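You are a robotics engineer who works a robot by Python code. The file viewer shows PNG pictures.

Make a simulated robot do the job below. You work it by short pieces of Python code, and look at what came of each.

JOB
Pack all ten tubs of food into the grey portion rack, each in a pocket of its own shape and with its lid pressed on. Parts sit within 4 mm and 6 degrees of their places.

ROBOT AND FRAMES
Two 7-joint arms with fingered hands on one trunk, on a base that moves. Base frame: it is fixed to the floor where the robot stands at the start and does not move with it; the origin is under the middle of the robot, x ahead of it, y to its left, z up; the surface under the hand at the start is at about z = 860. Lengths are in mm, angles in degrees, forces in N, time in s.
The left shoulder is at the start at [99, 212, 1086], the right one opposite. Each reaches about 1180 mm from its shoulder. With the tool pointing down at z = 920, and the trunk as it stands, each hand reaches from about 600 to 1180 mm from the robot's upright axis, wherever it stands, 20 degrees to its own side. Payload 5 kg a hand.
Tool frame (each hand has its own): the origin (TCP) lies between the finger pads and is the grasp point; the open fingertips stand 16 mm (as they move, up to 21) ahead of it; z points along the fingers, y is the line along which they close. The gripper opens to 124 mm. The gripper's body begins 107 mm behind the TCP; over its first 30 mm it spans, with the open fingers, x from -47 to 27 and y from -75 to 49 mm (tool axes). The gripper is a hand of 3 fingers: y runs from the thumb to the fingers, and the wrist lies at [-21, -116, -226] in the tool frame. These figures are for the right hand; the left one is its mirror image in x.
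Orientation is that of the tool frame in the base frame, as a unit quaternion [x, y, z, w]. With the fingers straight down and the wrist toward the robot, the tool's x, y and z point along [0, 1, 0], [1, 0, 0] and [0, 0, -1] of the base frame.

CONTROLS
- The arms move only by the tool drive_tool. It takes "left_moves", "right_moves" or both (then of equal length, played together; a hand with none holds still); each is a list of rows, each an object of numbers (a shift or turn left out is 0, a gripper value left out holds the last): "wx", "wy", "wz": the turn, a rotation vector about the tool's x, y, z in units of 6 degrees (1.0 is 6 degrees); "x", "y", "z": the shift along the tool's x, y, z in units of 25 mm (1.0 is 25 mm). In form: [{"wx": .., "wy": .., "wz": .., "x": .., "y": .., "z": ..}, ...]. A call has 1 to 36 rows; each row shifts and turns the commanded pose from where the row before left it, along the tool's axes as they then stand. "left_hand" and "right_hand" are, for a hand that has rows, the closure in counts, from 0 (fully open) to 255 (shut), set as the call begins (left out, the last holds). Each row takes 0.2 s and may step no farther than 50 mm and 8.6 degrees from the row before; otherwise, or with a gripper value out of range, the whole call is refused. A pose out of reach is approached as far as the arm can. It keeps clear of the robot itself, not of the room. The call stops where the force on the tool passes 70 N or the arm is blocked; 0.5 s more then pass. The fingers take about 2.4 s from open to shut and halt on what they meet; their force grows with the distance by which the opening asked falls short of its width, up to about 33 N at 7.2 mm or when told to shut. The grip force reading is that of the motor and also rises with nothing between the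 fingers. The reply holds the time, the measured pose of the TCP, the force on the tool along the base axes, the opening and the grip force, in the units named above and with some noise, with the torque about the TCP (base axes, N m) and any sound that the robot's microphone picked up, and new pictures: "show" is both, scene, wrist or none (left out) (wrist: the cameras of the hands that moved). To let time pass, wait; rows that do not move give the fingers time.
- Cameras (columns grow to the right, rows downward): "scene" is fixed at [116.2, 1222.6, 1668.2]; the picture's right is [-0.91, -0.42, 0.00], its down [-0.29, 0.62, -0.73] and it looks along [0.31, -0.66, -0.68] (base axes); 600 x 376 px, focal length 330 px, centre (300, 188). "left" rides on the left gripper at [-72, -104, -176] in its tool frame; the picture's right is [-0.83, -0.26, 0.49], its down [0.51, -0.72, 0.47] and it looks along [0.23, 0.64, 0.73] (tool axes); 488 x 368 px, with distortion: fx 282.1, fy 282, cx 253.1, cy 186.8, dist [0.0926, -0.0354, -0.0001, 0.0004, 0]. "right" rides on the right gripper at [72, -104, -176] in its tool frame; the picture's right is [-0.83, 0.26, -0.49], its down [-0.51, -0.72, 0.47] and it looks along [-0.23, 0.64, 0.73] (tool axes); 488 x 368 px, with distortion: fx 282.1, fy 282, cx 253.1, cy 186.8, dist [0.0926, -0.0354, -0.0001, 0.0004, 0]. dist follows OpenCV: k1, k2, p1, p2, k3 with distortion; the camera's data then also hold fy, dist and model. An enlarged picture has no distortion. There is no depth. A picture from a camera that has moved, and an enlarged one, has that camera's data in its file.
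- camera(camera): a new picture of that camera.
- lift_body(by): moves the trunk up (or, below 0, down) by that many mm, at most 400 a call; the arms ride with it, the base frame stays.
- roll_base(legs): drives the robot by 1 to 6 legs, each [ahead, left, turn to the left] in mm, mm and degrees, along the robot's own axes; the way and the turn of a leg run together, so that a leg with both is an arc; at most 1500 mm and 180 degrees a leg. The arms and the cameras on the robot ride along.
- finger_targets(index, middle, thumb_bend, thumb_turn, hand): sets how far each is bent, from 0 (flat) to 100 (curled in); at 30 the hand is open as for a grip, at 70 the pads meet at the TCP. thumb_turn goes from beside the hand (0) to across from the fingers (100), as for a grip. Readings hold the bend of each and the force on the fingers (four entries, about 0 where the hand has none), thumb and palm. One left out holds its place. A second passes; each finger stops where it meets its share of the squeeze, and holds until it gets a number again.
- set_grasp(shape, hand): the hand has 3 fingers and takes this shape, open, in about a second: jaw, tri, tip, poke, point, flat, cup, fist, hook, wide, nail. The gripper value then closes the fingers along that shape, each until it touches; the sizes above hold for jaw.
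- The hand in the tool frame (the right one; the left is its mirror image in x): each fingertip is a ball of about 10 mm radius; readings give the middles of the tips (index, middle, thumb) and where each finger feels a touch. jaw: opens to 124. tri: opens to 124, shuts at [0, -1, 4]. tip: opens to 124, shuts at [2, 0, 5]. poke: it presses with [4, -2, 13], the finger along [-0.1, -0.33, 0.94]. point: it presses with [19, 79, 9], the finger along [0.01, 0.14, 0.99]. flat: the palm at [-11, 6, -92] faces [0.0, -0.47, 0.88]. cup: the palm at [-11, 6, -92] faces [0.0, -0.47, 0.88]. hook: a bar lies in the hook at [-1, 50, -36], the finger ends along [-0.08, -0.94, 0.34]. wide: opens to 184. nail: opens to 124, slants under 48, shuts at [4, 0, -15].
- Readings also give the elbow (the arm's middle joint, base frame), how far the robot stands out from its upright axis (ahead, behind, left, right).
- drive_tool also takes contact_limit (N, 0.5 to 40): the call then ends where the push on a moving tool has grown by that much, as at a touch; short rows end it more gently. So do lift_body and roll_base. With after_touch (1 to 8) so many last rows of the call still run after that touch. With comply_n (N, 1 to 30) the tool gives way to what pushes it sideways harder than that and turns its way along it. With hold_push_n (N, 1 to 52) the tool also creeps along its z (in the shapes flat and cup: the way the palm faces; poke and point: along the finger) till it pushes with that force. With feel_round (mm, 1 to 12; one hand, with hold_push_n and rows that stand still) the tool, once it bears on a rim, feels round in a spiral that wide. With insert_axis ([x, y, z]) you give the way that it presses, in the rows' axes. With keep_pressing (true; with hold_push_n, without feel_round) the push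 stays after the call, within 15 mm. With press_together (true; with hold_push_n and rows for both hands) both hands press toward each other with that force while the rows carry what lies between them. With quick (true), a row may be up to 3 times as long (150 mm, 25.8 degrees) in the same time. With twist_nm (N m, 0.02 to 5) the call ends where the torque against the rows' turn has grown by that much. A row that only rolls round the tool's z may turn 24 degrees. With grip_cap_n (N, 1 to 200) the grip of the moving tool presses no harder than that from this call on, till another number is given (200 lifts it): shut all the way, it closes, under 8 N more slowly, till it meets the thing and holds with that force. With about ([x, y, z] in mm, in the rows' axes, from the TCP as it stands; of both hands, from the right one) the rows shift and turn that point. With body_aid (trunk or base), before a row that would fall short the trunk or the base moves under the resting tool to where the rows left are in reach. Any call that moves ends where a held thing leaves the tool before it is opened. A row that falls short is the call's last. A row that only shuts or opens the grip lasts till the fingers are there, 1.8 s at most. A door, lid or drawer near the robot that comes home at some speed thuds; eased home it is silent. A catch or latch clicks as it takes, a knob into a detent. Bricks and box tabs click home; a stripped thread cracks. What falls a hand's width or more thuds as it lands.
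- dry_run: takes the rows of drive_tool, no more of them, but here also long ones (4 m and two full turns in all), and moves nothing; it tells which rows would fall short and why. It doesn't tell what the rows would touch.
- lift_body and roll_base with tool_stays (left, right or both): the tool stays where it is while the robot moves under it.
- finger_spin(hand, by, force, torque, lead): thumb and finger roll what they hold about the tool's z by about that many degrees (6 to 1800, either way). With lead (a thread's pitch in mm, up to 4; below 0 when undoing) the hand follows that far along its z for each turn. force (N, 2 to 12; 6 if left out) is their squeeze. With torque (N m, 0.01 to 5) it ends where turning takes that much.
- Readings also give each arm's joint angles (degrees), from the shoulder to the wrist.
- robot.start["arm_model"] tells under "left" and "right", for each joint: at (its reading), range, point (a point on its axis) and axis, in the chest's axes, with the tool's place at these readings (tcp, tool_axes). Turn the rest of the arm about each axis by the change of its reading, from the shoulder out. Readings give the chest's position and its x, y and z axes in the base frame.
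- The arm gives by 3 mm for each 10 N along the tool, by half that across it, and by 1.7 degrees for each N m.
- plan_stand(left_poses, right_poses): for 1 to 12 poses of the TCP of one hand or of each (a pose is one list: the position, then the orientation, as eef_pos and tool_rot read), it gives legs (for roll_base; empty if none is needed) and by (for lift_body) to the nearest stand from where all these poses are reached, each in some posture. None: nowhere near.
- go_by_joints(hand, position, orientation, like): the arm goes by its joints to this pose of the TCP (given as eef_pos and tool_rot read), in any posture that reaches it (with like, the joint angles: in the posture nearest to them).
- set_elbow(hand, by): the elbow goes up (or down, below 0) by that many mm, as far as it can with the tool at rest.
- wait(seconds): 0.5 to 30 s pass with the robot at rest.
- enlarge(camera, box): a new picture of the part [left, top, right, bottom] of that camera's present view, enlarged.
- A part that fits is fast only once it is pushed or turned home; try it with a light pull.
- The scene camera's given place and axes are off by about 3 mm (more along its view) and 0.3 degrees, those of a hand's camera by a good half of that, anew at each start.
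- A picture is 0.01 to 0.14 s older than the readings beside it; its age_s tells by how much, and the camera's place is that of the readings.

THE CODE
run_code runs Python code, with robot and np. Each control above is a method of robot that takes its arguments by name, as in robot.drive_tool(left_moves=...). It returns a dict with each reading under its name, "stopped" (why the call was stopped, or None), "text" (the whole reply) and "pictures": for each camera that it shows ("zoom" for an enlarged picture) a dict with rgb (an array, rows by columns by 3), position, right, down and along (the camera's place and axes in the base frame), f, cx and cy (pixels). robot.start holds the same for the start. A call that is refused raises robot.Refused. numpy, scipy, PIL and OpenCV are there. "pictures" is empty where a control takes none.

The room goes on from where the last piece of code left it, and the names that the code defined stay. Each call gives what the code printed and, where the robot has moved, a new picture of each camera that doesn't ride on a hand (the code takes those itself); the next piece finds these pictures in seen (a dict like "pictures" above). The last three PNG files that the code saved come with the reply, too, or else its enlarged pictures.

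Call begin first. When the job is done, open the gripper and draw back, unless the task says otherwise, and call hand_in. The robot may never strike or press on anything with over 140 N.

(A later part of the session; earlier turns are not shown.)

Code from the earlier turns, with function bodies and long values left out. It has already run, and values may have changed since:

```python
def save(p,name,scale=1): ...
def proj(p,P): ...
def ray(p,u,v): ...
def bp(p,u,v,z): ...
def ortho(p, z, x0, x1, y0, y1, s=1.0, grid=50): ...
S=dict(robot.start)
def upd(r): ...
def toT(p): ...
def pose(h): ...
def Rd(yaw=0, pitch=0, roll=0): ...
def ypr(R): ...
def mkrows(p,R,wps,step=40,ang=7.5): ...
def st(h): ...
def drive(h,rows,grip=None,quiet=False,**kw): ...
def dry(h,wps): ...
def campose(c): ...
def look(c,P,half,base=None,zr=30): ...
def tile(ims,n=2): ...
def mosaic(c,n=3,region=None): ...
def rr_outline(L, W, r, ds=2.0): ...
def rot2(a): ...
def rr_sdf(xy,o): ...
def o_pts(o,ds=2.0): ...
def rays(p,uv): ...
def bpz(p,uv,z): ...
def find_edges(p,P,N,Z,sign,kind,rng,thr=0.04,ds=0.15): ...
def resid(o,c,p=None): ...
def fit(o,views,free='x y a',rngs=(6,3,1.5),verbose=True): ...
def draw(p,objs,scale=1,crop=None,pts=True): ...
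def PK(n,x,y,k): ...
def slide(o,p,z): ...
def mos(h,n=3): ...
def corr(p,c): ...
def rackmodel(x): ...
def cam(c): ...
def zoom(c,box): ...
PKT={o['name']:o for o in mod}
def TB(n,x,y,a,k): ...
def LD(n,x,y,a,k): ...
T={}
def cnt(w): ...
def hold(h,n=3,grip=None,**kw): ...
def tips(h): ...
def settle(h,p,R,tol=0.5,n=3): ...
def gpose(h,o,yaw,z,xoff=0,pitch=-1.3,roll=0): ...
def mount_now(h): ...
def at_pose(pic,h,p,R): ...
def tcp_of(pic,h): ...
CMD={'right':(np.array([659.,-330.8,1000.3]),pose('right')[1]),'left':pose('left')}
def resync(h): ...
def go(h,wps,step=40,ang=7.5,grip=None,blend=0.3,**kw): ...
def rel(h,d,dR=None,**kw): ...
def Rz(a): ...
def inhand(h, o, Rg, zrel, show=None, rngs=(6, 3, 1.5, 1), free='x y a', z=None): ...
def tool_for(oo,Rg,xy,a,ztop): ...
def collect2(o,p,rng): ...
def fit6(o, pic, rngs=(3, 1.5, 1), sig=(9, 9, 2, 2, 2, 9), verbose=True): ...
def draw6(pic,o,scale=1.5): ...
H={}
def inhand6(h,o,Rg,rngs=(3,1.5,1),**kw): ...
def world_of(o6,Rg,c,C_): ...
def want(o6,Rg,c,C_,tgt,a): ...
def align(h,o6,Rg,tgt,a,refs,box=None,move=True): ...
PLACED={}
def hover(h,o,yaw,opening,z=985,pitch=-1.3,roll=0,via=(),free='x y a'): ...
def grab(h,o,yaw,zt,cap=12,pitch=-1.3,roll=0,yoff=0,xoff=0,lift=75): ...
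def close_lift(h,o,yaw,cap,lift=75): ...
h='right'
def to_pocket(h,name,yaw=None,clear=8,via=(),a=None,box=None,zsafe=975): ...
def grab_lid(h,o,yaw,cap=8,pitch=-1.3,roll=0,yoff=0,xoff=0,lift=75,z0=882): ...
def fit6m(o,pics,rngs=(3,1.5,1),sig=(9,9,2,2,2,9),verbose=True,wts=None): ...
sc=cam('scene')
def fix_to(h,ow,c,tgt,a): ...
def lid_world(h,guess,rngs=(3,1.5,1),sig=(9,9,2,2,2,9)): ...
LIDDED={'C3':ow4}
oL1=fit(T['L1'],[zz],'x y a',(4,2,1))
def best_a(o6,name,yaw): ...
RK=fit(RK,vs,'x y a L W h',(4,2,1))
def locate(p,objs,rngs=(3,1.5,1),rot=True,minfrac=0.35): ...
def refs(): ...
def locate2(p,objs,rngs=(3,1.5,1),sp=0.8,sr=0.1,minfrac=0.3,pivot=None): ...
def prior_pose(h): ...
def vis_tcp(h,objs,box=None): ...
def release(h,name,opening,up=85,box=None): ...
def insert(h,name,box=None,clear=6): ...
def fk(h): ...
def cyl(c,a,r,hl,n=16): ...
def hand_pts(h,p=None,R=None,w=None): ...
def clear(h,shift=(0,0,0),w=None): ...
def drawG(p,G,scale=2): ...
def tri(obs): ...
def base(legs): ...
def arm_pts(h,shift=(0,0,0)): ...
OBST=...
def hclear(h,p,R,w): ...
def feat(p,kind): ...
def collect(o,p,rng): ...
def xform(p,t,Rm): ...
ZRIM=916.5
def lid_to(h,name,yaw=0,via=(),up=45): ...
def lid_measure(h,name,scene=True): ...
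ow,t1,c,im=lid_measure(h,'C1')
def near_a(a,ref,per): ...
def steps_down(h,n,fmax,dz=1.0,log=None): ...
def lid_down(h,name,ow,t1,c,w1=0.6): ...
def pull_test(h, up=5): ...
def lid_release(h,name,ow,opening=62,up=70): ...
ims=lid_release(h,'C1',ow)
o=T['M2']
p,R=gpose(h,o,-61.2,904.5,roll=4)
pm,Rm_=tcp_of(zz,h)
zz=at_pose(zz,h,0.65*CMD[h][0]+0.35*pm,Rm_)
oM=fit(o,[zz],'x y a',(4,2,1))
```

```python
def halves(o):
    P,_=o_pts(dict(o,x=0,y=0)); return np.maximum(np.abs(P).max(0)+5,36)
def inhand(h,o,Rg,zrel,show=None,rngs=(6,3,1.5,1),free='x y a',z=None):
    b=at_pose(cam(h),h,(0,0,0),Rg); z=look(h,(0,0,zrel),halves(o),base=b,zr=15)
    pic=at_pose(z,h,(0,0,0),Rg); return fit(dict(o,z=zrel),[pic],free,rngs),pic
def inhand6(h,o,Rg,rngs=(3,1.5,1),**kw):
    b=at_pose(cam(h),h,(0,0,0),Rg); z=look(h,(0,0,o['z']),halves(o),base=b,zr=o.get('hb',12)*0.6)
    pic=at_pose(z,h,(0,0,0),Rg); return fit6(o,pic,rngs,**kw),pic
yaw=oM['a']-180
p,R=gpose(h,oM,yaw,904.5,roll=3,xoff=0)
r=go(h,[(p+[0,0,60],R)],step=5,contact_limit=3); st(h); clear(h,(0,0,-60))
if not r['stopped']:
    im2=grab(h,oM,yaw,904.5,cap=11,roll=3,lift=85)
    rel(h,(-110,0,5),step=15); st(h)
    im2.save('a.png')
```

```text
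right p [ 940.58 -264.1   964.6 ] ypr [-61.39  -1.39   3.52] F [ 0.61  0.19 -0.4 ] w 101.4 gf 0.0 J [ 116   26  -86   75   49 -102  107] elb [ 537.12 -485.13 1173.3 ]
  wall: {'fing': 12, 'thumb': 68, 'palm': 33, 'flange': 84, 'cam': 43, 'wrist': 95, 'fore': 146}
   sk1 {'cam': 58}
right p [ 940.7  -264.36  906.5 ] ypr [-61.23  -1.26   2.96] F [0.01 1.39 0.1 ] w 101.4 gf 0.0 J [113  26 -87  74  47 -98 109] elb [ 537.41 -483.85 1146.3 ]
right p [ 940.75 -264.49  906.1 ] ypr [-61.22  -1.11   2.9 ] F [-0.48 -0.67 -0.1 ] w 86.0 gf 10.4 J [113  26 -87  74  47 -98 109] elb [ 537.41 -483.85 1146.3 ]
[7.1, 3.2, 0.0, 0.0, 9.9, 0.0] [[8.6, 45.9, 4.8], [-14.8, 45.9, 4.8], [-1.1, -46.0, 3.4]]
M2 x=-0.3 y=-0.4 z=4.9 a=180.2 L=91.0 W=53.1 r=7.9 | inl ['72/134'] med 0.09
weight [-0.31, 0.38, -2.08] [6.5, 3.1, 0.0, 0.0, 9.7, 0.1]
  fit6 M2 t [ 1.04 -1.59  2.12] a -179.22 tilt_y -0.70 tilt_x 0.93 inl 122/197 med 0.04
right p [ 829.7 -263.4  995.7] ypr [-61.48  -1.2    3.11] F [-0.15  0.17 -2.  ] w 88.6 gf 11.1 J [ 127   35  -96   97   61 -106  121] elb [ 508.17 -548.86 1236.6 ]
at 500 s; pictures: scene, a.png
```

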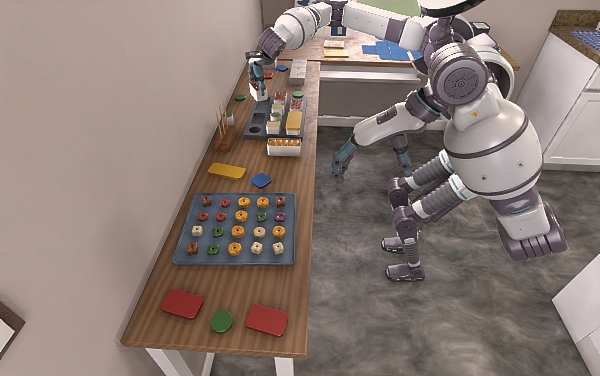

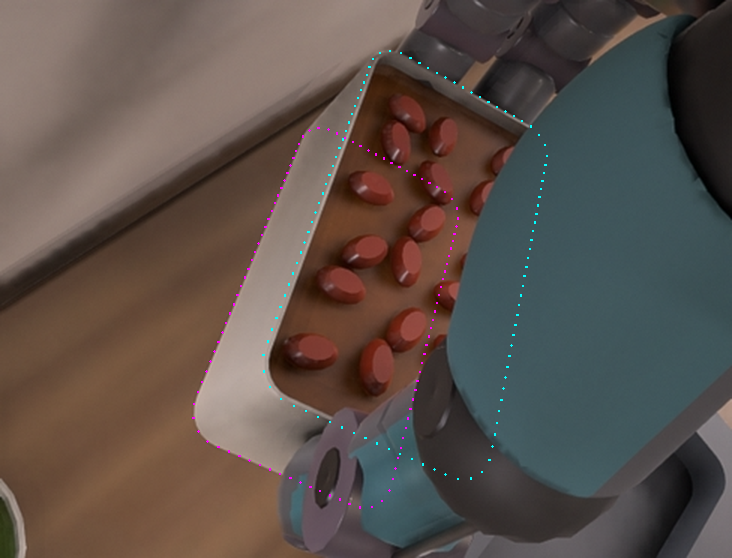

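```python
Rg=H[h]['Rg']
via=[((800,-250,1000),Rz(-20)@Rg),((800,-230,1000),Rz(40)@Rg)]
im=to_pocket(h,'A2',90,a=best_a(H[h]['o'],'A2',90),via=via,zsafe=988); clear(h,(0,0,-75))
ok,ims=insert(h,'A2')
if ok: ims.append(release(h,'A2',100))
tile([im]+ims).save('b.png')
```

```text
right p [ 822.47 -185.92  988.1 ] ypr [89.08 -0.89  2.98] F [ 0.19 -0.07 -3.  ] w 88.8 gf 11.1 J [118  37 -83  78 118 -72 -51] elb [ 496.41 -566.81 1177.9 ]
  fit6 M2 t [ 1.02 -1.58  1.62] a -179.57 tilt_y -0.44 tilt_x 1.01 inl 120/197 med 0.02
  wall: {'fing': 150, 'thumb': 168, 'palm': 138, 'flange': 113, 'cam': 229, 'wrist': 94, 'fore': 153}
  fit6 M2 t [ 1.04 -1.3   2.04] a -179.62 tilt_y 0.03 tilt_x 0.30 inl 125/198 med 0.05
  vis: ['A1', 'A2', 'rack'] med 0.12 corr [-0.07  0.03  0.4   0.    0.01  0.01]
  obj at [ 822.82 -184.22  943.12] err [-0.37  0.05  1.82] rot fix [ 0.41  0.82 -0.2 ] move [ 0.33 -0.04 -1.81] vis-cmd [-0.27 -1.37 -1.2 ]
STOPPED: stopped in row 22 (right hand): the force on the tool changed by as much as was asked; the commanded pose now lies on the row's line, as far along as the tool got
down 25.4 (floor at ~26)
right p [ 822.99 -183.22  915.  ] ypr [89.67 -1.02  2.96] F [ 0.49 -0.41 -0.1 ] w 87.2 gf 11.0 J [113  37 -84  77 116 -68 -54] elb [ 496.11 -564.   1142.  ]
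[-0.02, -0.11, 0.76]
100.4 [0.1, 0.0, 0.0, 0.0, 0.0, 0.0] [-0.14, 0.02, -0.6]
  vis: ['A1', 'rack'] med 0.12 corr [ 0.11  0.74  0.43  0.04  0.01 -0.01]
M2 x=823.1 y=-184.0 z=916.5 a=89.6 L=91.0 W=53.1 r=7.9 | inl ['114/134'] med 0.20
  off pocket -0.1 0.2
M2 x=822.8 y=-184.7 z=918.0 a=89.7 L=91.0 W=53.1 r=7.9 | inl ['114/134'] med 0.05
at 522 s; pictures: scene, b.png
```

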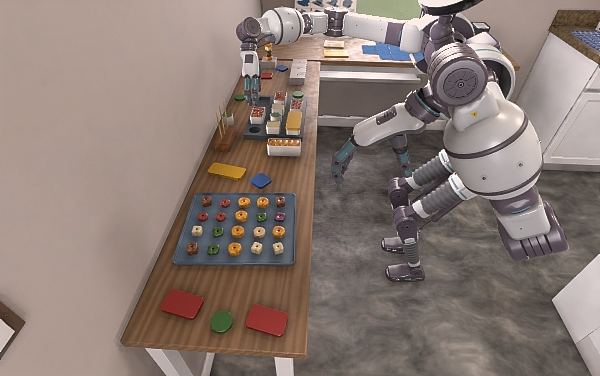

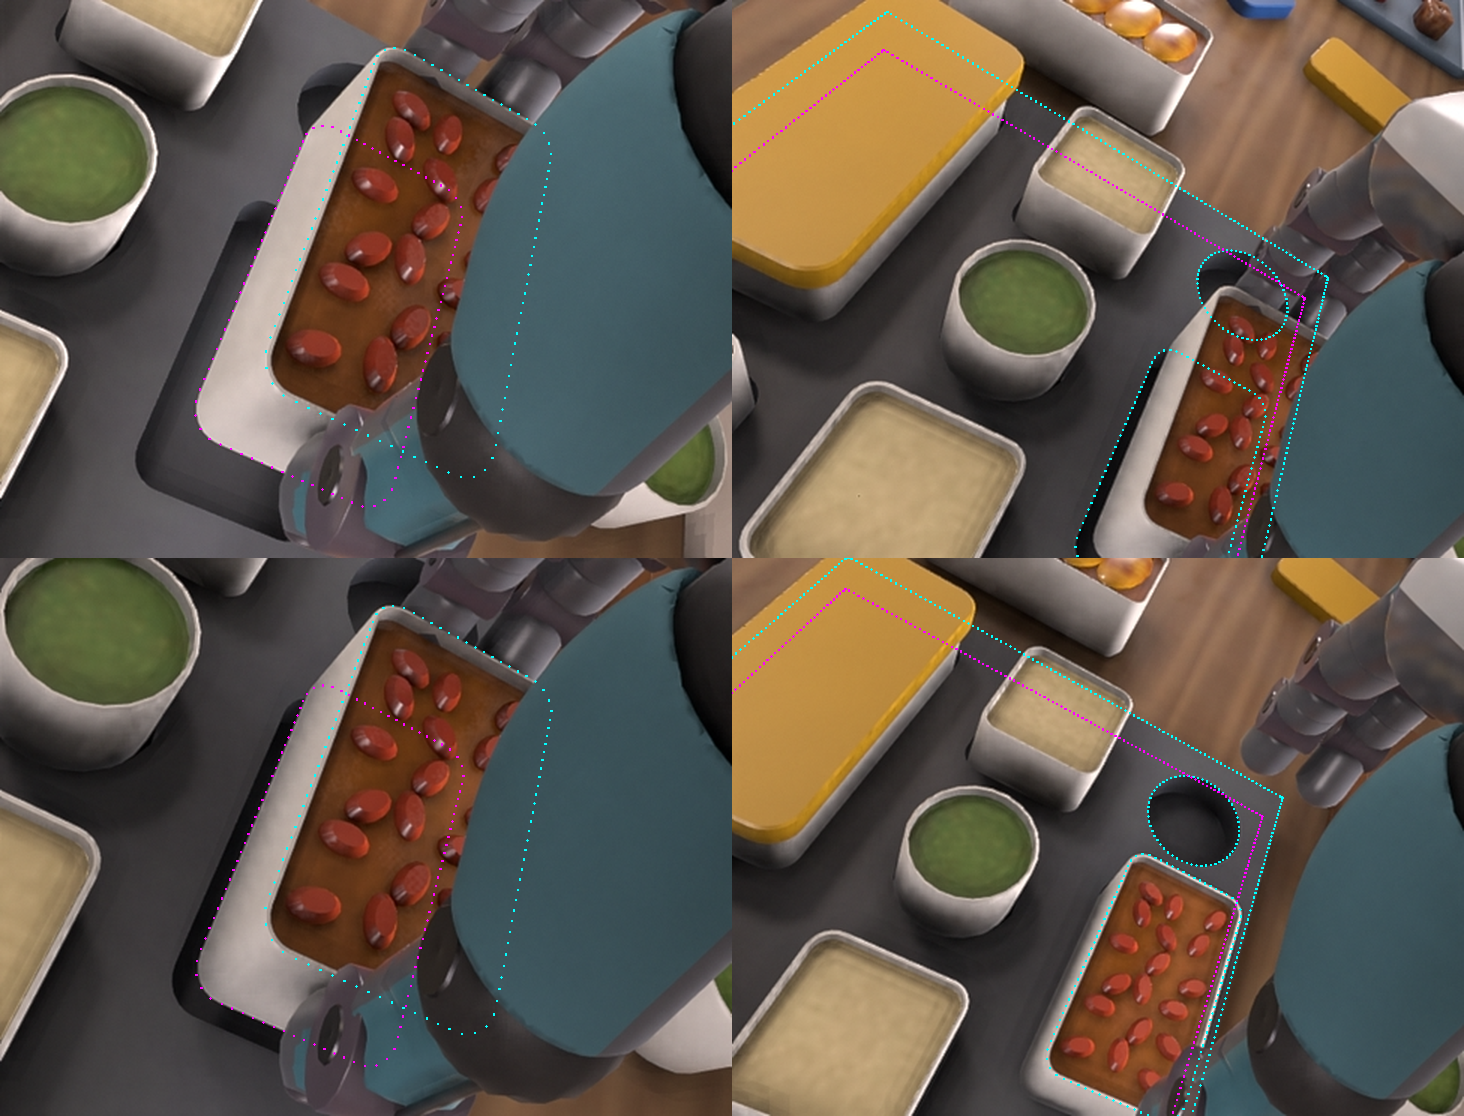

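```python
OBST.update(sk1=(935,-75,4,940),sk1b=(940,-75.4,4,980),sk1c=(946,-75.6,4,1022))
o=T['R1']; res=[]
def mincl(h,p,R,w):
    c=hclear(h,p,R,w); return min([c['wall'],c['wristc']-52]+[v[1] for k,v in c.items() if isinstance(v,tuple)]),c
for yaw in list(range(-90,-39,10))+list(range(40,91,10)):
    for roll in(0,5,10,14):
        for pitch in(-1.3,3,-6):
            rr=roll*(1 if yaw<0 else -1); p,R=gpose(h,o,yaw,904.5,pitch=pitch,roll=rr); m,c=mincl(h,p,R,56); res.append((m,yaw,rr,pitch,c))
res.sort(key=lambda t:-t[0])
for r_ in res[:6]: print(r_)
print()
for r_ in [x for x in res if x[1]>0][:5]: print(r_)
print()
for r_ in [x for x in res if abs(x[2])<=10 and x[3]==-1.3][:6]: print(r_)
```

```text
(16, -80, 14, 3, {'wall': 17, 'wristc': 144, 'sk1': ('thumb', 30), 'sk2': ('flange', 51), 'sk1b': ('thumb', 18), 'sk1c': ('thumb', 16)})
(16, -70, 14, 3, {'wall': 16, 'wristc': 159, 'sk1': ('thumb', 29), 'sk2': ('thumb', 59), 'sk1b': ('thumb', 19), 'sk1c': ('thumb', 21)})
(15, -70, 14, -1.3, {'wall': 17, 'wristc': 164, 'sk1': ('thumb', 24), 'sk2': ('cam', 52), 'sk3': ('cam', 65), 'sk1b': ('thumb', 15), 'sk1c': ('thumb', 18)})
(13, -70, 10, 3, {'wall': 13, 'wristc': 144, 'sk1': ('thumb', 29), 'sk2': ('thumb', 58), 'sk1b': ('thumb', 17), 'sk1c': ('thumb', 18)})
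(12, -70, 10, -1.3, {'wall': 14, 'wristc': 150, 'sk1': ('thumb', 23), 'sk2': ('cam', 50), 'sk3': ('cam', 62), 'sk1b': ('thumb', 13), 'sk1c': ('palm', 12)})
(12, -70, 14, -6, {'wall': 17, 'wristc': 170, 'sk1': ('thumb', 17), 'sk2': ('cam', 41), 'sk3': ('cam', 49), 'sk1b': ('thumb', 12), 'sk1c': ('palm', 14)})

(12, 90, -10, -6, {'wall': 16, 'wristc': 75, 'sk1': ('fing', 17), 'sk2': ('fing', 53), 'sk1b': ('fing', 13), 'sk1c': ('fing', 12)})
(12, 90, -14, -6, {'wall': 27, 'wristc': 90, 'sk1': ('fing', 17), 'sk2': ('fing', 52), 'sk1b': ('fing', 12), 'sk1c': ('fing', 12)})
(8, 70, -5, -6, {'wall': 8, 'wristc': 102, 'sk1': ('fing', 20), 'sk2': ('fing', 49), 'sk1b': ('fing', 13), 'sk1c': ('fing', 9)})
(8, 80, -5, -6, {'wall': 17, 'wristc': 79, 'sk1': ('fing', 14), 'sk2': ('fing', 48), 'sk1b': ('fing', 8), 'sk1c': ('fing', 9)})
(8, 90, -10, -1.3, {'wall': 16, 'wristc': 75, 'sk1': ('fing', 12), 'sk2': ('fing', 49), 'sk1b': ('fing', 10), 'sk1c': ('fing', 8)})

(12, -70, 10, -1.3, {'wall': 14, 'wristc': 150, 'sk1': ('thumb', 23), 'sk2': ('cam', 50), 'sk3': ('cam', 62), 'sk1b': ('thumb', 13), 'sk1c': ('palm', 12)})
(8, -70, 5, -1.3, {'wall': 10, 'wristc': 132, 'sk1': ('thumb', 23), 'sk2': ('flange', 43), 'sk3': ('cam', 60), 'sk1b': ('thumb', 12), 'sk1c': ('palm', 8)})
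(8, 90, -10, -1.3, {'wall': 16, 'wristc': 75, 'sk1': ('fing', 12), 'sk2': ('fing', 49), 'sk1b': ('fing', 10), 'sk1c': ('fing', 8)})
(7, -80, 10, -1.3, {'wall': 7, 'wristc': 132, 'sk1': ('thumb', 24), 'sk2': ('flange', 38), 'sk3': ('cam', 69), 'sk1b': ('thumb', 14), 'sk1c': ('palm', 11)})
(7, 70, -5, -1.3, {'wall': 7, 'wristc': 96, 'sk1': ('fing', 18), 'sk2': ('fing', 45), 'sk1b': ('fing', 12), 'sk1c': ('fing', 7)})
(4, 70, -10, -1.3, {'wall': 10, 'wristc': 115, 'sk1': ('fing', 15), 'sk2': ('fing', 43), 'sk1b': ('fing', 8), 'sk1c': ('fing', 4)})
at 522 s; pictures: none, as the robot has not moved
```

```python
res=[]
for yaw in range(-80,-44,5):
    for roll in(12,16,20):
        for pitch in(-1.3,2,5):
            p,R=gpose(h,o,yaw,904.5,pitch=pitch,roll=roll)
            m=min(mincl(h,p+[0,0,dz],R,58)[0] for dz in(0,25,50,80)); res.append((m,yaw,roll,pitch))
res.sort(key=lambda t:-t[0]); print(res[:10])
yaw,roll,pitch=-70,18,3
p,R=gpose(h,o,yaw,904.5,pitch=pitch,roll=roll)
for d in[(0,0,0),(0,0,30),(0,-20,55),(0,-60,70),(-60,-80,85)]: print(d,hclear(h,p+d,R,58))
via=[((790,-240,1005),Rd(45,-1.3,3)),((790,-260,1005),Rd(-20,0,10)),(p+[-70,-80,90],R)]
print(dry(h,via+[(p+[0,-20,55],R),(p,R)]))
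go(h,via,grip=cnt(58),step=25,ang=6); st(h); clear(h,(70,80,-90))
zz=look(h,(o['x'],o['y'],909),35,zr=10); pm,Rm_=tcp_of(zz,h); zz=at_pose(zz,h,0.65*CMD[h][0]+0.35*pm,Rm_)
oR=fit(o,[zz],'x y a',(4,2,1)); oR.pop('_C')
tile([draw(zz,[oR],1.5),draw(cam(h),[oR],1.5)]).save('b.png')
```

```text
[(20, -80, 20, 5), (20, -75, 16, 5), (20, -75, 20, 5), (19, -80, 16, 5), (18, -75, 20, 2), (17, -75, 12, 5), (17, -75, 16, 2), (17, -70, 16, -1.3), (17, -70, 20, -1.3), (17, -70, 20, 2)]
(0, 0, 0) {'wall': 17, 'wristc': 173, 'sk1': ('thumb', 29), 'sk2': ('thumb', 61), 'sk1b': ('thumb', 21), 'sk1c': ('thumb', 24)}
(0, 0, 30) {'wall': 17, 'wristc': 173, 'sk1': ('thumb', 34), 'sk2': ('thumb', 61), 'sk1b': ('thumb', 25), 'sk1c': ('thumb', 24)}
(0, -20, 55) {'wall': 17, 'wristc': 173, 'sk1': ('thumb', 58), 'sk1b': ('thumb', 48), 'sk1c': ('thumb', 42)}
(0, -60, 70) {'wall': 17, 'wristc': 173}
(-60, -80, 85) {'wall': 77, 'wristc': 233}
every row is in reach
right fingertips at the last pose, as now bent (base frame): [[995.0, 159.0, 900.0], [977.0, 144.0, 892.0], [908.0, 245.0, 906.0]]
right p [ 889.81 -240.45  992.  ] ypr [-70.08   3.29  18.09] F [0.76 0.02 0.4 ] w 58.6 gf 0.0 J [122  33 -92  92  55 -99 134] elb [ 518.44 -535.81 1212.6 ]
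  wall: {'fing': 16, 'thumb': 52, 'palm': 42, 'flange': 91, 'cam': 46, 'wrist': 107, 'fore': 148}
   sk1 {'thumb': 28, 'palm': 85}
   sk2 {'thumb': 61, 'palm': 66, 'flange': 71, 'cam': 64}
   sk1b {'thumb': 21, 'palm': 49, 'flange': 69}
   sk1c {'thumb': 23, 'palm': 29, 'flange': 46, 'cam': 66}
R1 x=955.3 y=-162.5 z=909.5 a=0.0 W=46.8 r=8.0 | inl ['72/72'] med 0.18
at 528 s; pictures: scene, b.png
```

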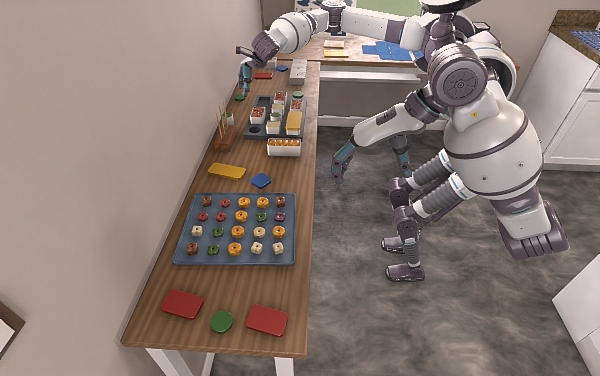

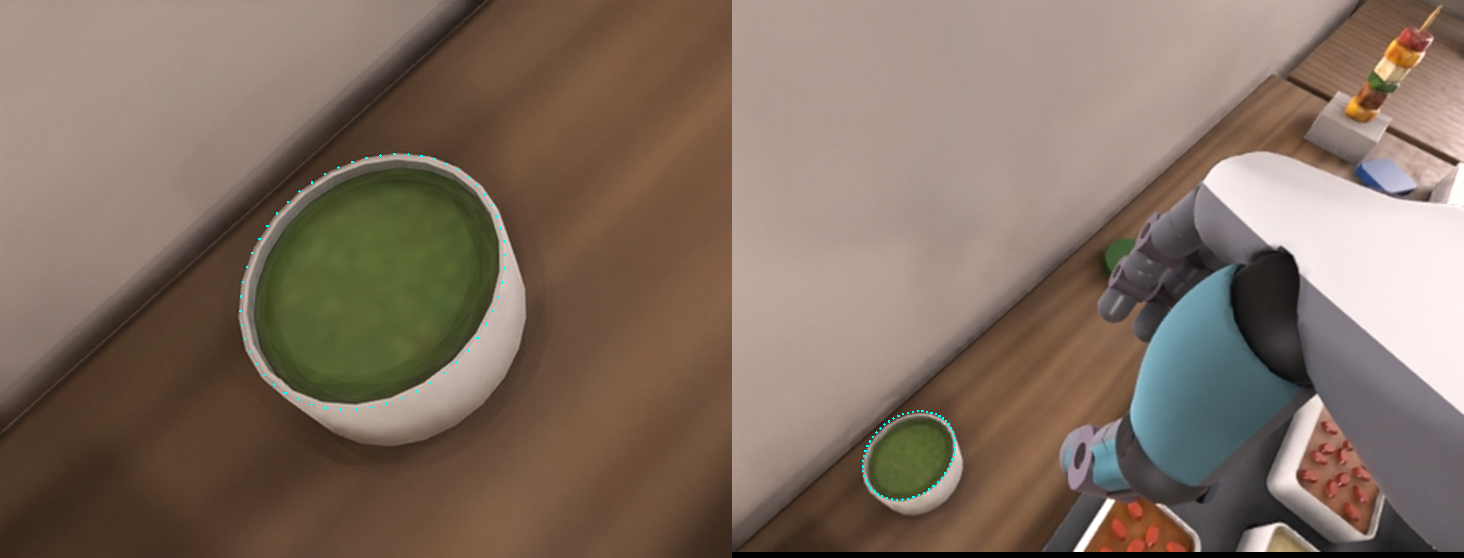

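```python
yaw,roll,pitch=-70,16,-1.3
p,R=gpose(h,oR,yaw,903.5,pitch=pitch,roll=roll,xoff=-1)
print(hclear(h,p,R,58))
r=go(h,[(p+[-20,-50,70],R)],step=12); r=go(h,[(p+[0,-15,50],R)],step=5,contact_limit=2.5)
if not r['stopped']: r=go(h,[(p+[0,0,28],R)],step=4,contact_limit=2.5)
st(h); clear(h,(0,0,-28)); print(tips(h))
s1=look('scene',(950,-120,1060),(70,30),sc,170); c1=cam(h)
if not r['stopped']:
    r=go(h,[(p,R)],step=3,contact_limit=2.5,blend=0); st(h)
s2=look('scene',(950,-120,1060),(70,30),sc,170)
if not r['stopped']:
    im=close_lift(h,oR,yaw,9,lift=14)
    rel(h,(-5,-50,20),step=8); rel(h,(-25,-20,50),step=15); st(h)
    tile([draw(s1,[],1.2),draw(s2,[],1.2),draw(c1,[],1.5),im]).save('a.png')
```

```text
{'wall': 18, 'wristc': 172, 'sk1': ('thumb', 24), 'sk2': ('cam', 52), 'sk3': ('cam', 67), 'sk1b': ('thumb', 17), 'sk1c': ('thumb', 20)}
right p [ 955.82 -161.92  931.8 ] ypr [-70.06  -1.29  16.1 ] F [-0.11  0.26  0.7 ] w 58.6 gf 0.0 J [120  18 -96  73  52 -96 131] elb [ 560.41 -417.46 1187.  ]
  wall: {'fing': 18, 'thumb': 54, 'palm': 43, 'flange': 92, 'cam': 47, 'wrist': 110, 'fore': 154}
   sk1 {'thumb': 24, 'palm': 77}
   sk2 {'thumb': 57, 'palm': 57, 'flange': 61, 'cam': 52}
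   sk3 {'cam': 67}
   sk1b {'thumb': 17, 'palm': 40, 'flange': 64}
   sk1c {'thumb': 20, 'palm': 22, 'flange': 41, 'cam': 63}
[[ 978.88 -195.51  930.44]
 [ 957.29 -203.18  923.61]
 [ 942.89 -124.69  927.22]]
right p [ 955.98 -161.23  903.5 ] ypr [-70.06  -1.29  16.1 ] F [-0.56  0.76 -0.9 ] w 58.6 gf 0.0 J [118  18 -97  72  51 -94 132] elb [ 557.01 -417.1  1172.5 ]
right p [ 955.79 -161.16  903.6 ] ypr [-70.06  -1.29  16.1 ] F [0.11 0.28 0.4 ] w 38.8 gf 6.3 J [118  18 -97  73  51 -94 132] elb [ 557.01 -417.1  1172.5 ]
[4.7, 1.4, 0.1, 0.0, 6.2, 0.0] [[8.8, 21.7, 5.2], [-11.5, 19.4, 6.6], [1.7, -25.6, 4.0]]
R1 x=-1.1 y=1.3 z=5.7 a=70.0 W=46.8 r=8.0 | inl ['47/72'] med 0.21
weight [-0.07, 0.05, -0.84] [6.4, 2.3, 0.0, 0.0, 8.7, 0.0]
  fit6 R1 t [0.39 0.71 3.56] a 70.00 tilt_y -0.35 tilt_x 0.74 inl 60/98 med 0.11
right p [ 927.62 -231.96  985.8 ] ypr [-70.02  -1.03  15.72] F [-0.21  0.3  -0.3 ] w 38.6 gf 8.9 J [122  27 -94  84  53 -99 129] elb [ 535.22 -497.38 1215.6 ]
at 544 s; pictures: scene, a.png
```

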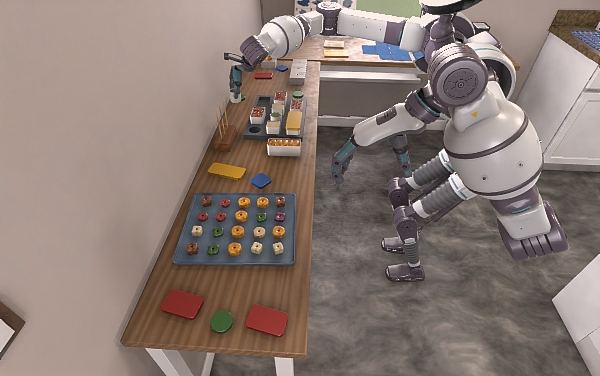

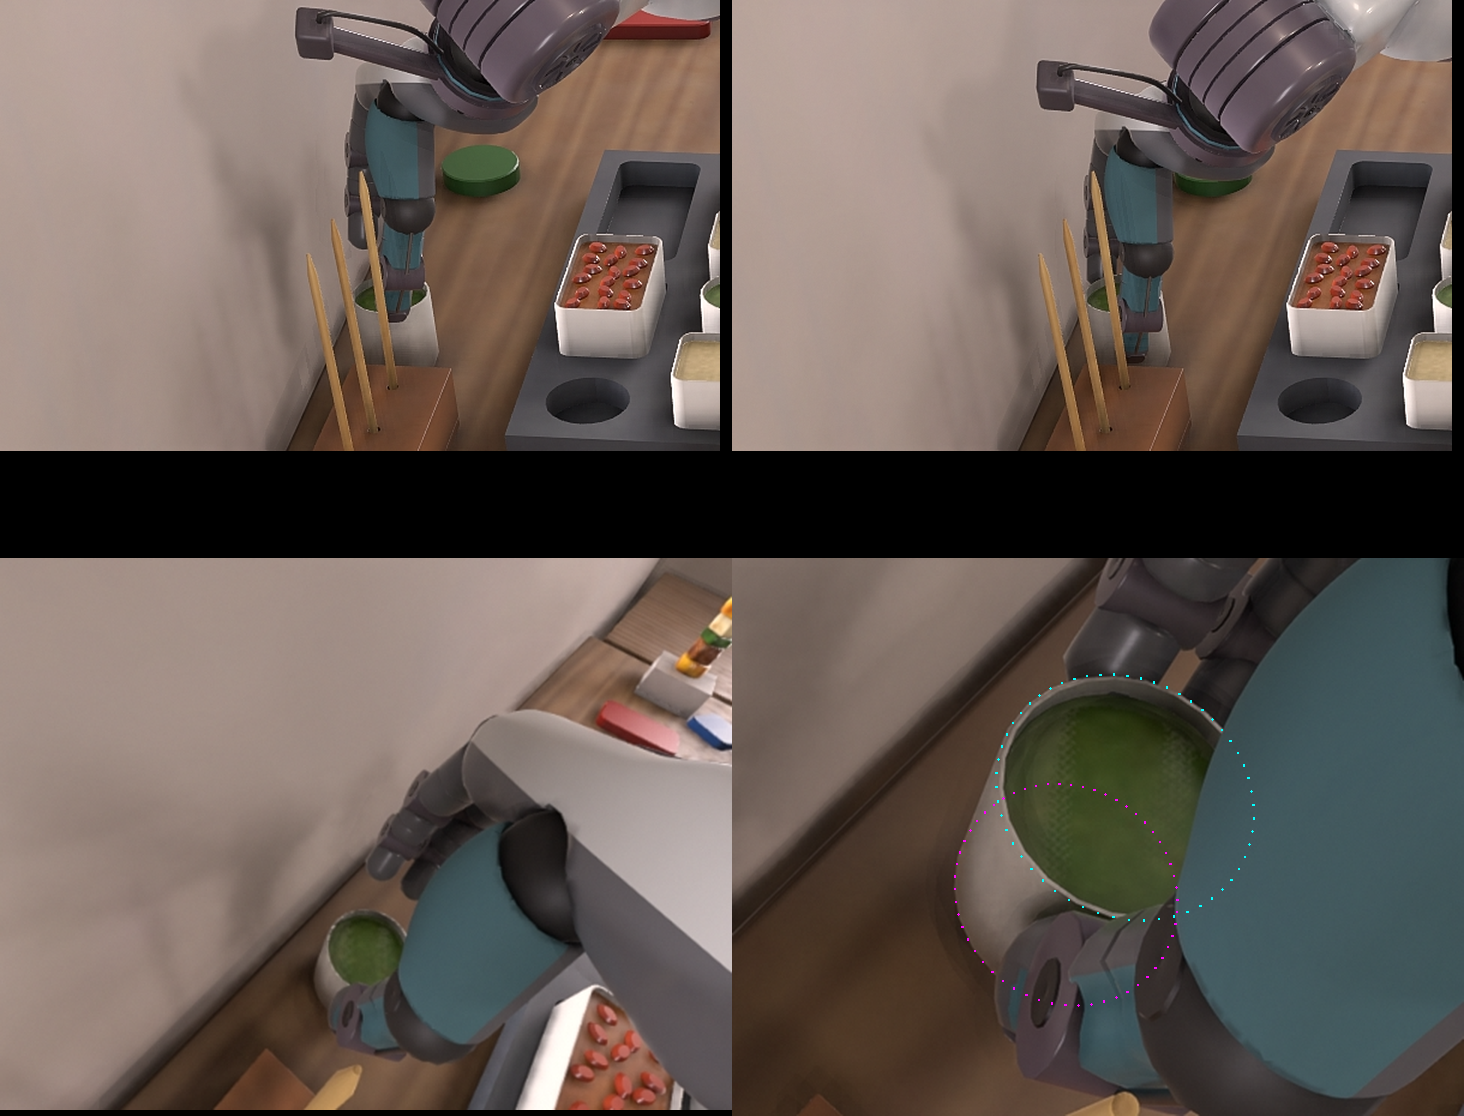

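```python
Rg=H[h]['Rg']
go(h,[((820,-232,995),Rz(-70)@Rg),((815,-200,995),Rg)],step=25,ang=6)
print(hclear(h,(823,-90,990),Rg,47),hclear(h,(823,-90,911),Rg,54))
im=to_pocket(h,'A1',0,zsafe=988)
ok,ims=insert(h,'A1')
if ok: ims.append(release(h,'A1',53))
tile([im]+ims).save('b.png')
```

```text
{'wall': 112, 'wristc': 307, 'sk2': ('fing', 60), 'sk1b': ('fing', 65), 'sk1c': ('fing', 48)} {'wall': 112, 'wristc': 307, 'sk1': ('fing', 39), 'sk2': ('fing', 58), 'sk1b': ('fing', 39), 'sk1c': ('fing', 45)}
right p [822.5  -89.37 989.8 ] ypr [-0.34 -1.29 16.22] F [-0.22 -0.02 -1.1 ] w 38.4 gf 9.1 J [124  37 -94 104  58 -61  82] elb [ 497.84 -566.72 1214.4 ]
  fit6 R1 t [0.38 1.18 3.29] a 70.01 tilt_y -0.65 tilt_x 1.04 inl 60/98 med 0.10
  fit6 R1 t [0.31 1.09 3.33] a 70.01 tilt_y -0.85 tilt_x 1.52 inl 59/98 med 0.10
  vis: ['A1', 'rack'] med 0.08 corr [-0.26  0.88 -0.13  0.01  0.    0.  ]
  obj at [823.09 -88.94 942.2 ] err [-0.34  0.79  0.9 ] rot fix [-0.37  0.32  0.  ] move [ 0.32 -0.81 -0.89] vis-cmd [-0.46 -0.52 -1.73]
STOPPED: stopped in row 21 (right hand): the force on the tool changed by as much as was asked; the commanded pose now lies on the row's line, as far along as the tool got
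down 27.9 (floor at ~26)
right p [824.12 -90.98 911.8 ] ypr [-0.3  -0.1  14.28] F [ 1.71 -0.03  1.8 ] w 38.8 gf 9.7 J [120  36 -97 102  54 -60  84] elb [ 503.72 -557.75 1180.7 ]
[0.33, 0.43, 1.14]
53.6 [0.1, 0.0, 0.0, 0.1, 0.1, 0.1] [0.06, 0.32, 0.68]
  vis: ['rack'] med 0.05 corr [-0.1   0.22 -0.04  0.01  0.   -0.  ]
R1 x=822.5 y=-90.2 z=916.5 a=90.0 W=46.8 r=8.0 | inl ['52/72'] med 0.09
  off pocket -0.9 -0.5
R1 x=821.9 y=-90.1 z=917.9 a=90.0 W=46.8 r=8.0 | inl ['52/72'] med 0.11
at 564 s; pictures: scene, b.png
```

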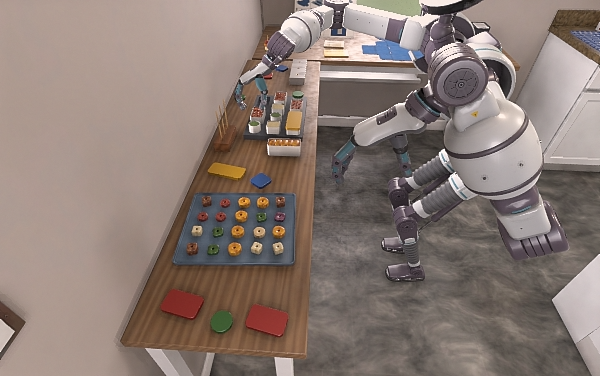

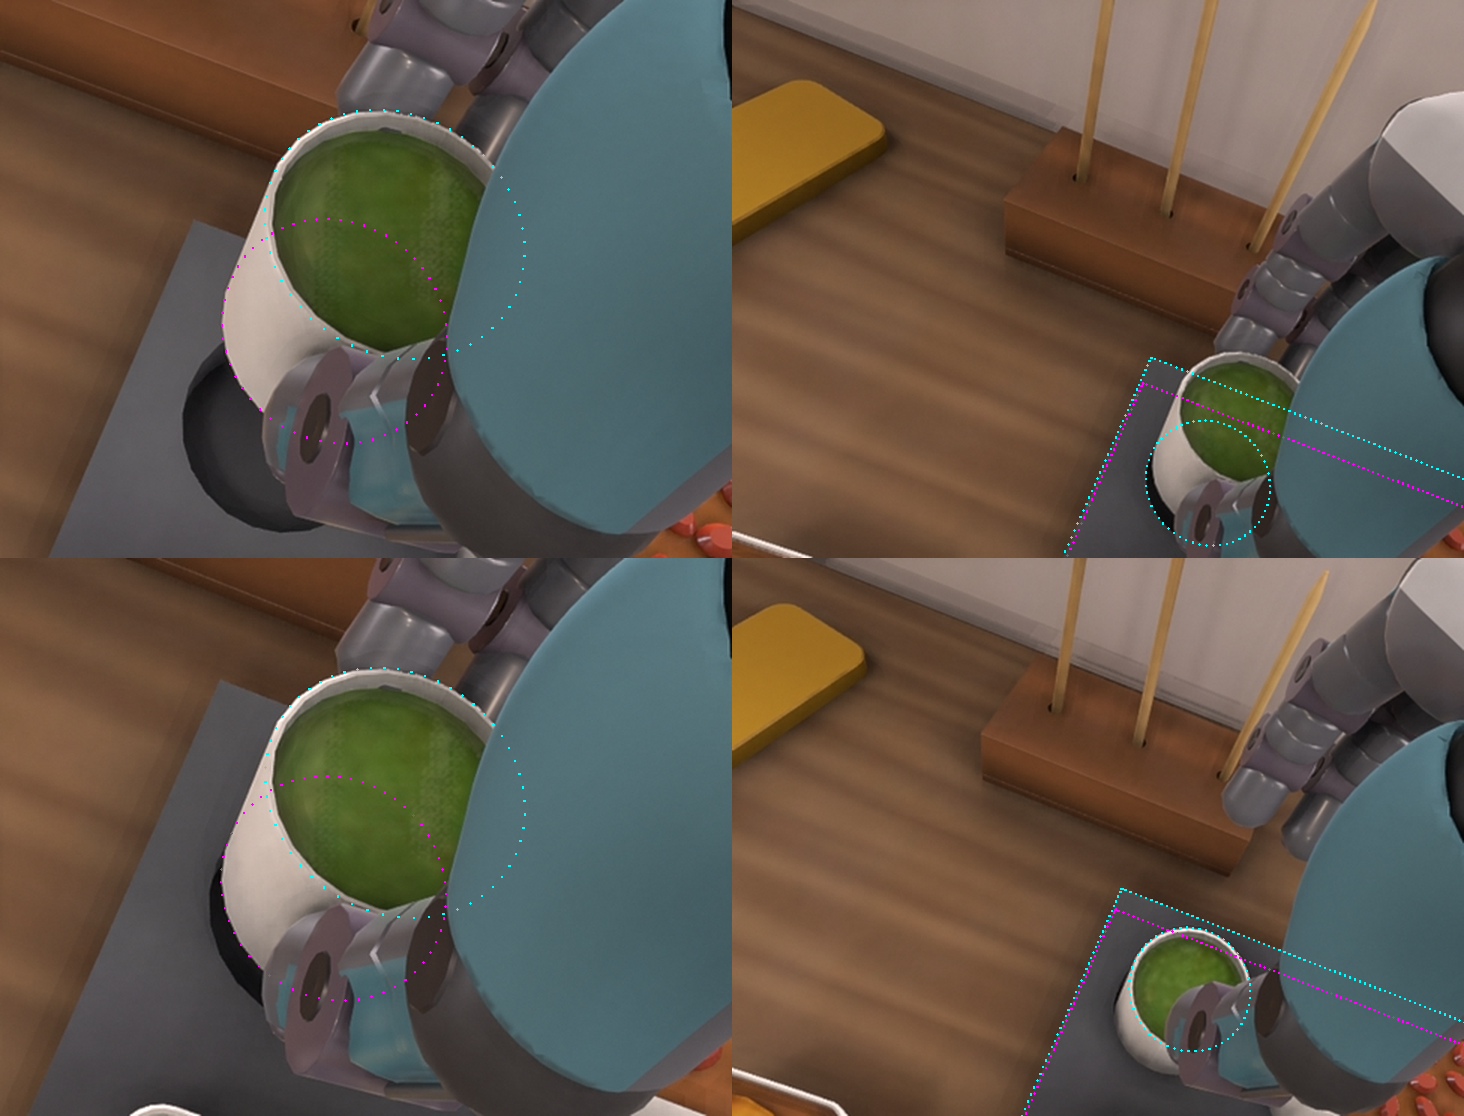

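```python
oL1.pop('_C',None)
o,im1=hover(h,oL1,90.2,68,z=985,via=[((760,-90,1005),Rd(10,-1.3,5))])
im2=grab(h,o,o['a']+90,904,cap=12)
tile([im1,im2]).save('a.png')
if im2:
    im=to_pocket(h,'A3',0,a=best_a(H[h]['o'],'A3',0),via=[((690,10,995),Rd(85,-1.3)),((760,-200,995),Rd(20,-1.3))],zsafe=988)
    ok,ims=insert(h,'A3')
    if ok: ims.append(release(h,'A3',60))
    tile([im]+ims).save('b.png')
```

```text
right p [685.12  27.08 984.9 ] ypr [90.39 -1.42  0.08] F [-0.73  0.61 -0.2 ] w 66.3 gf 0.0 J [121  28 -90  99 105 -55 -24] elb [ 531.64 -498.56 1200.6 ]
L1 x=685.1 y=25.8 z=909.5 a=1.2 L=129.0 W=53.1 r=7.9 | inl ['122/172'] med 0.06
right p [683.3   26.29 904.  ] ypr [91.2  -1.17  0.  ] F [ 0.19 -0.07 -0.3 ] w 66.3 gf 0.1 J [115  28 -92  98 101 -51 -26] elb [ 530.84 -498.13 1157.6 ]
right p [683.23  26.64 903.7 ] ypr [91.2  -1.06  0.02] F [-0.17  0.39 -0.5 ] w 47.9 gf 11.9 J [115  28 -92  98 101 -51 -26] elb [ 530.84 -498.13 1157.6 ]
[7.9, 4.0, 0.1, 0.0, 11.7, 0.1] [[9.0, 26.3, 5.4], [-15.3, 26.5, 5.2], [-0.1, -28.0, 4.0]]
L1 x=-0.3 y=-1.9 z=5.5 a=-90.2 L=129.0 W=53.1 r=7.9 | inl ['99/172'] med 0.24
weight [0.04, 0.32, -2.47] [7.8, 3.9, 0.0, 0.0, 11.7, 0.1]
  fit6 L1 t [ 0.57 -2.08  3.83] a -90.10 tilt_y -0.40 tilt_x 0.32 inl 129/236 med 0.06
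right p [ 822.61 -317.65  988.7 ] ypr [ 0.36 -0.8  -0.15] F [-0.17  0.39 -2.7 ] w 47.2 gf 12.2 J [128  53 -99 106  62 -65  61] elb [ 408.41 -668.3  1242.8 ]
  fit6 L1 t [ 1.21 -1.91  3.39] a -90.31 tilt_y 0.43 tilt_x 0.08 inl 128/236 med 0.06
  fit6 L1 t [ 1.09 -1.93  3.49] a -90.36 tilt_y 0.47 tilt_x 0.10 inl 128/236 med 0.05
  vis: ['A3'] med 0.03 corr [ 0.11  0.21  0.02 -0.   -0.    0.01]
  obj at [ 822.81 -319.88  942.42] err [-0.04  0.17  1.12] rot fix [-0.27  0.29  0.29] move [ 0.01 -0.2  -1.13] vis-cmd [-0.09 -1.19 -1.58]
STOPPED: stopped in row 22 (right hand): the force on the tool changed by as much as was asked; the commanded pose now lies on the row's line, as far along as the tool got
down 26.8 (floor at ~26)
right p [ 823.28 -318.13  912.6 ] ypr [-0.2  -1.37 -0.59] F [ 0.25  1.19 -0.4 ] w 47.4 gf 11.8 J [ 123   52 -102  106   54  -61   66] elb [ 414.55 -664.69 1210.6 ]
[-0.04, 0.1, -0.2]
60.2 [0.0, 0.1, 0.0, 0.1, 0.3, 0.0] [0.36, 0.16, 0.38]
  vis: ['rack'] med 0.39 corr [-0.9   0.   -0.49 -0.01  0.03  0.01]
L1 x=821.0 y=-322.5 z=916.5 a=89.8 L=129.0 W=53.1 r=7.9 | inl ['128/172'] med 0.06
  off pocket -1.8 -2.4
L1 x=820.5 y=-322.4 z=917.6 a=89.8 L=129.0 W=53.1 r=7.9 | inl ['128/172'] med 0.05
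at 597 s; pictures: scene, a.png, b.png
```

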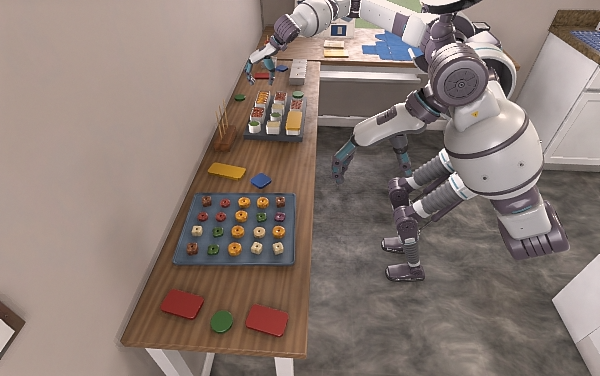

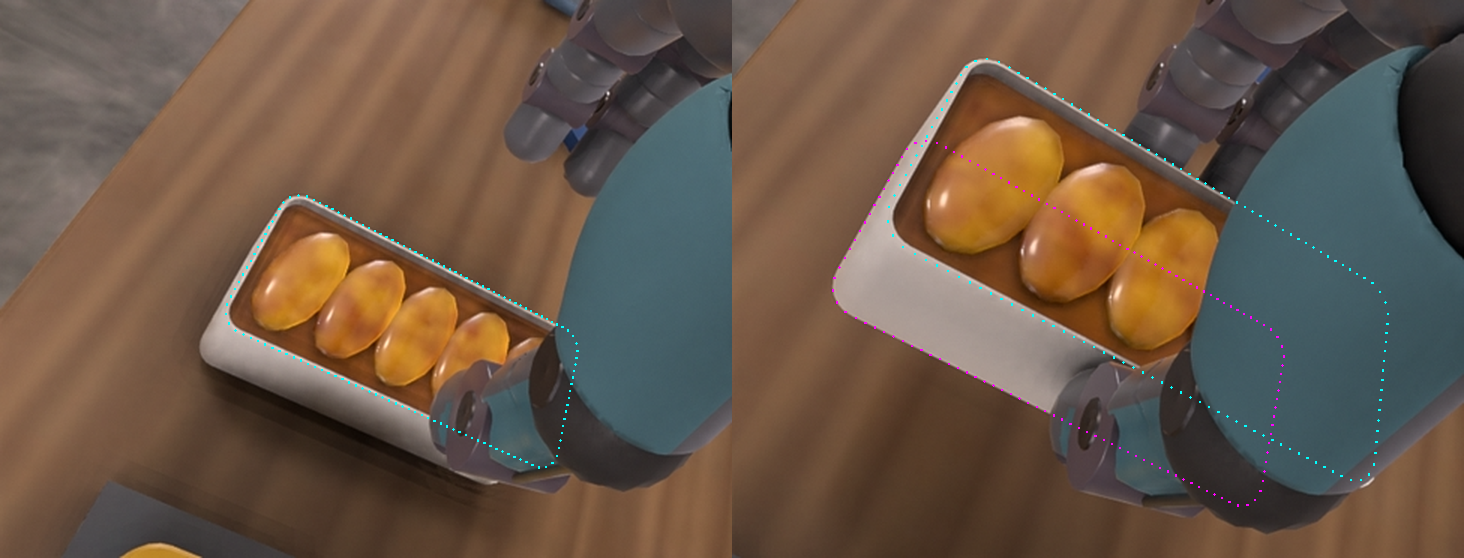

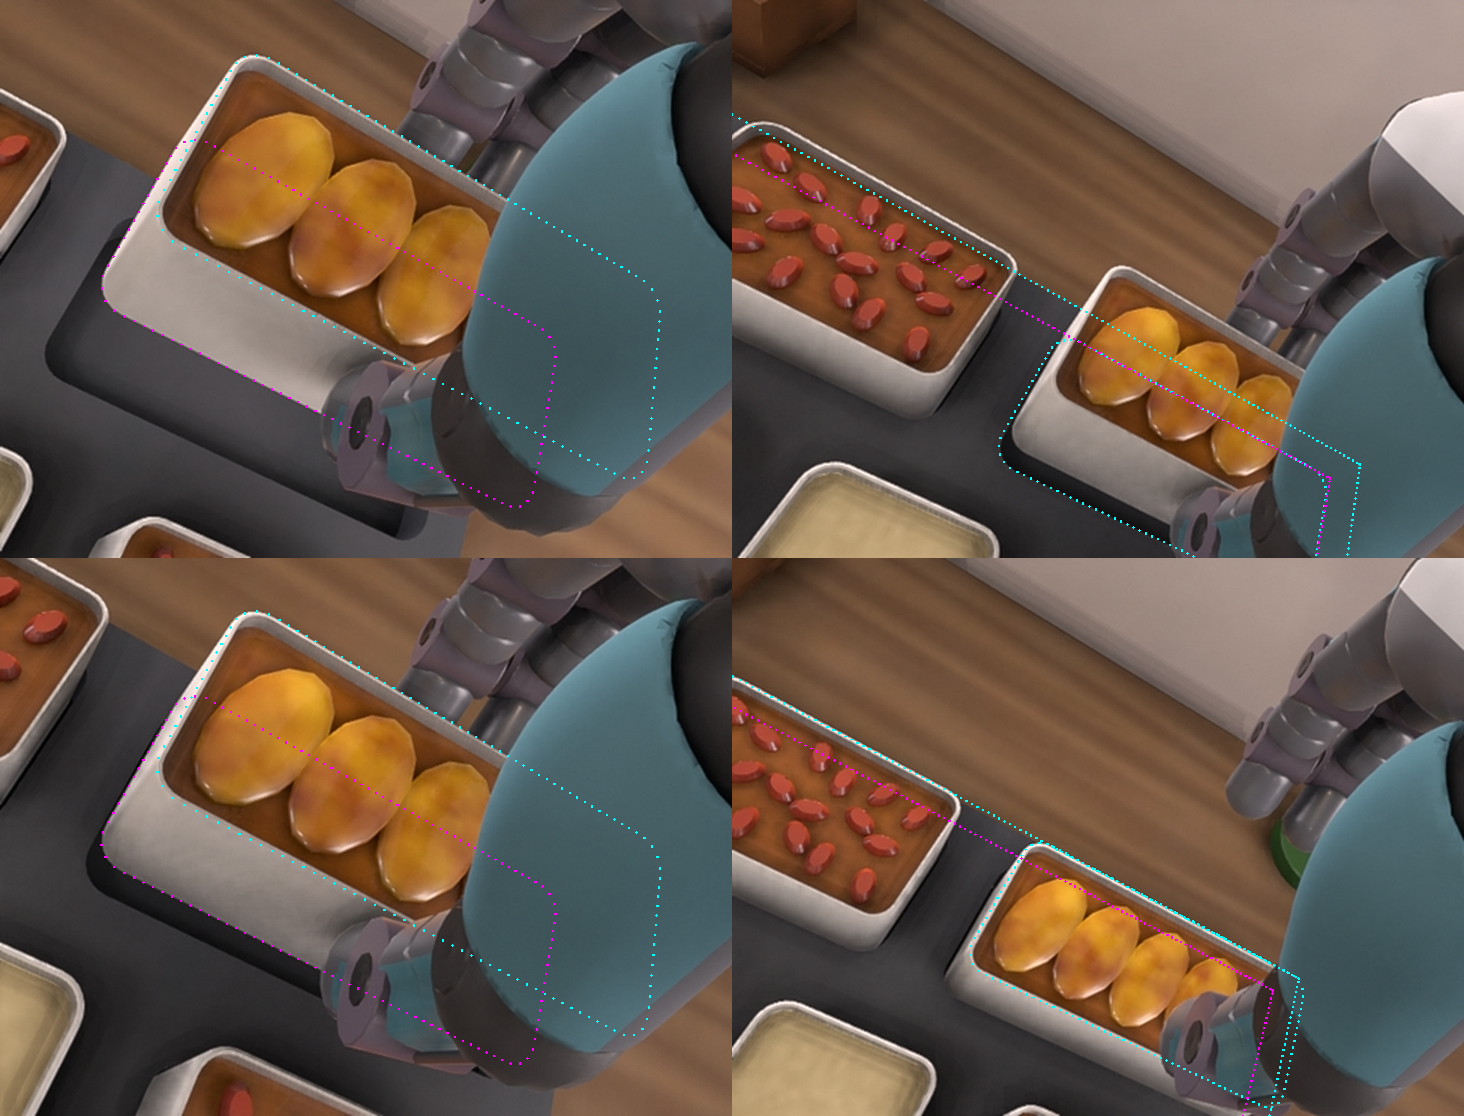

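```python
go(h,[((760,-330,1050),Rd(0,5)),((650,-370,1130),Rd(8,15))],grip=cnt(110)); hold(h); st(h)
ov=mosaic(h,3,[10,60,290,330]); c0,C0=prior_pose(h); ov=at_pose(ov,h,c0,C0)
ov,x,n,m=locate2(ov,[RK],pivot=c0); print(x,n,m)
zsc=look('scene',(741,-225,920),(125,175),sc,40)
def strip(o): return {k:v for k,v in o.items() if k not in('_C','Rm','t6')}
for k in PKT:
    P_=PKT[k]
    if k in LIDDED:
        g=strip(LIDDED[k]); g.update(z=919.1)
        q=strip(fit(g,[ov],'x y a',(3,2,1.2),verbose=False)); LIDDED[k]=q
    else:
        g=strip(PLACED[k]); g.update(x=P_['x'],y=P_['y'],z=ZRIM)
        q=strip(fit(g,[ov],'x y a',(3,2,1.2),verbose=False)); PLACED[k]=q
    qz=fit(q,[ov],'x y z a',(1.2,1),verbose=False); qs=fit(q,[zsc],'x y',(3,2.5),verbose=False)
    print(k,q['name'],'off %.1f %.1f a %.1f  zfree %.1f | scene off %.1f %.1f'%(q['x']-P_['x'],q['y']-P_['y'],q['a'],qz['z'],qs['x']-P_['x'],qs['y']-P_['y']))
def marks(skip=None): return [RK]+[(LIDDED[k] if k in LIDDED else PLACED[k]) for k in PKT if k!=skip]
draw(ov,marks(),1.3).save('a.png'); draw(zsc,marks(),2).save('b.png')
```

```text
right p [ 650.49 -368.77 1129.5 ] ypr [ 7.65 14.62 -0.07] F [-0.35 -0.62  0.5 ] w 111.4 gf 0.1 J [140  65 -92 117  90 -85  45] elb [ 316.8 -725.3 1279.6]
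[-0.56  0.08 -0.13  0.    0.05  0.01] ['rack'] 0.07405789392936413
A1 R1 off -0.8 -1.9 a 90.0  zfree 921.3 | scene off -1.1 -0.5
A2 M2 off 0.7 -1.2 a 90.0  zfree 918.2 | scene off 0.2 0.6
A3 L1 off 0.4 -2.4 a 89.9  zfree 919.3 | scene off -0.4 -0.3
B1 S1 off 0.9 -1.2 a 90.5  zfree 918.4 | scene off 0.9 0.9
B2 R3 off -0.6 -1.1 a 90.0  zfree 919.3 | scene off -0.8 0.9
B3 S2 off -0.7 -0.8 a 90.0  zfree 920.6 | scene off -0.9 1.6
B4 M1 off -0.5 -0.9 a 89.7  zfree 920.9 | scene off -0.9 1.3
C1 Y2 off -1.1 -0.8 a -90.1  zfree 921.5 | scene off -0.6 0.2
C2 M3 off -0.7 -1.8 a 89.6  zfree 921.1 | scene off -0.7 0.3
C3 G2 off 0.5 -4.2 a -65.9  zfree 919.3 | scene off 0.2 -1.3
at 599 s; pictures: scene, a.png, b.png
```

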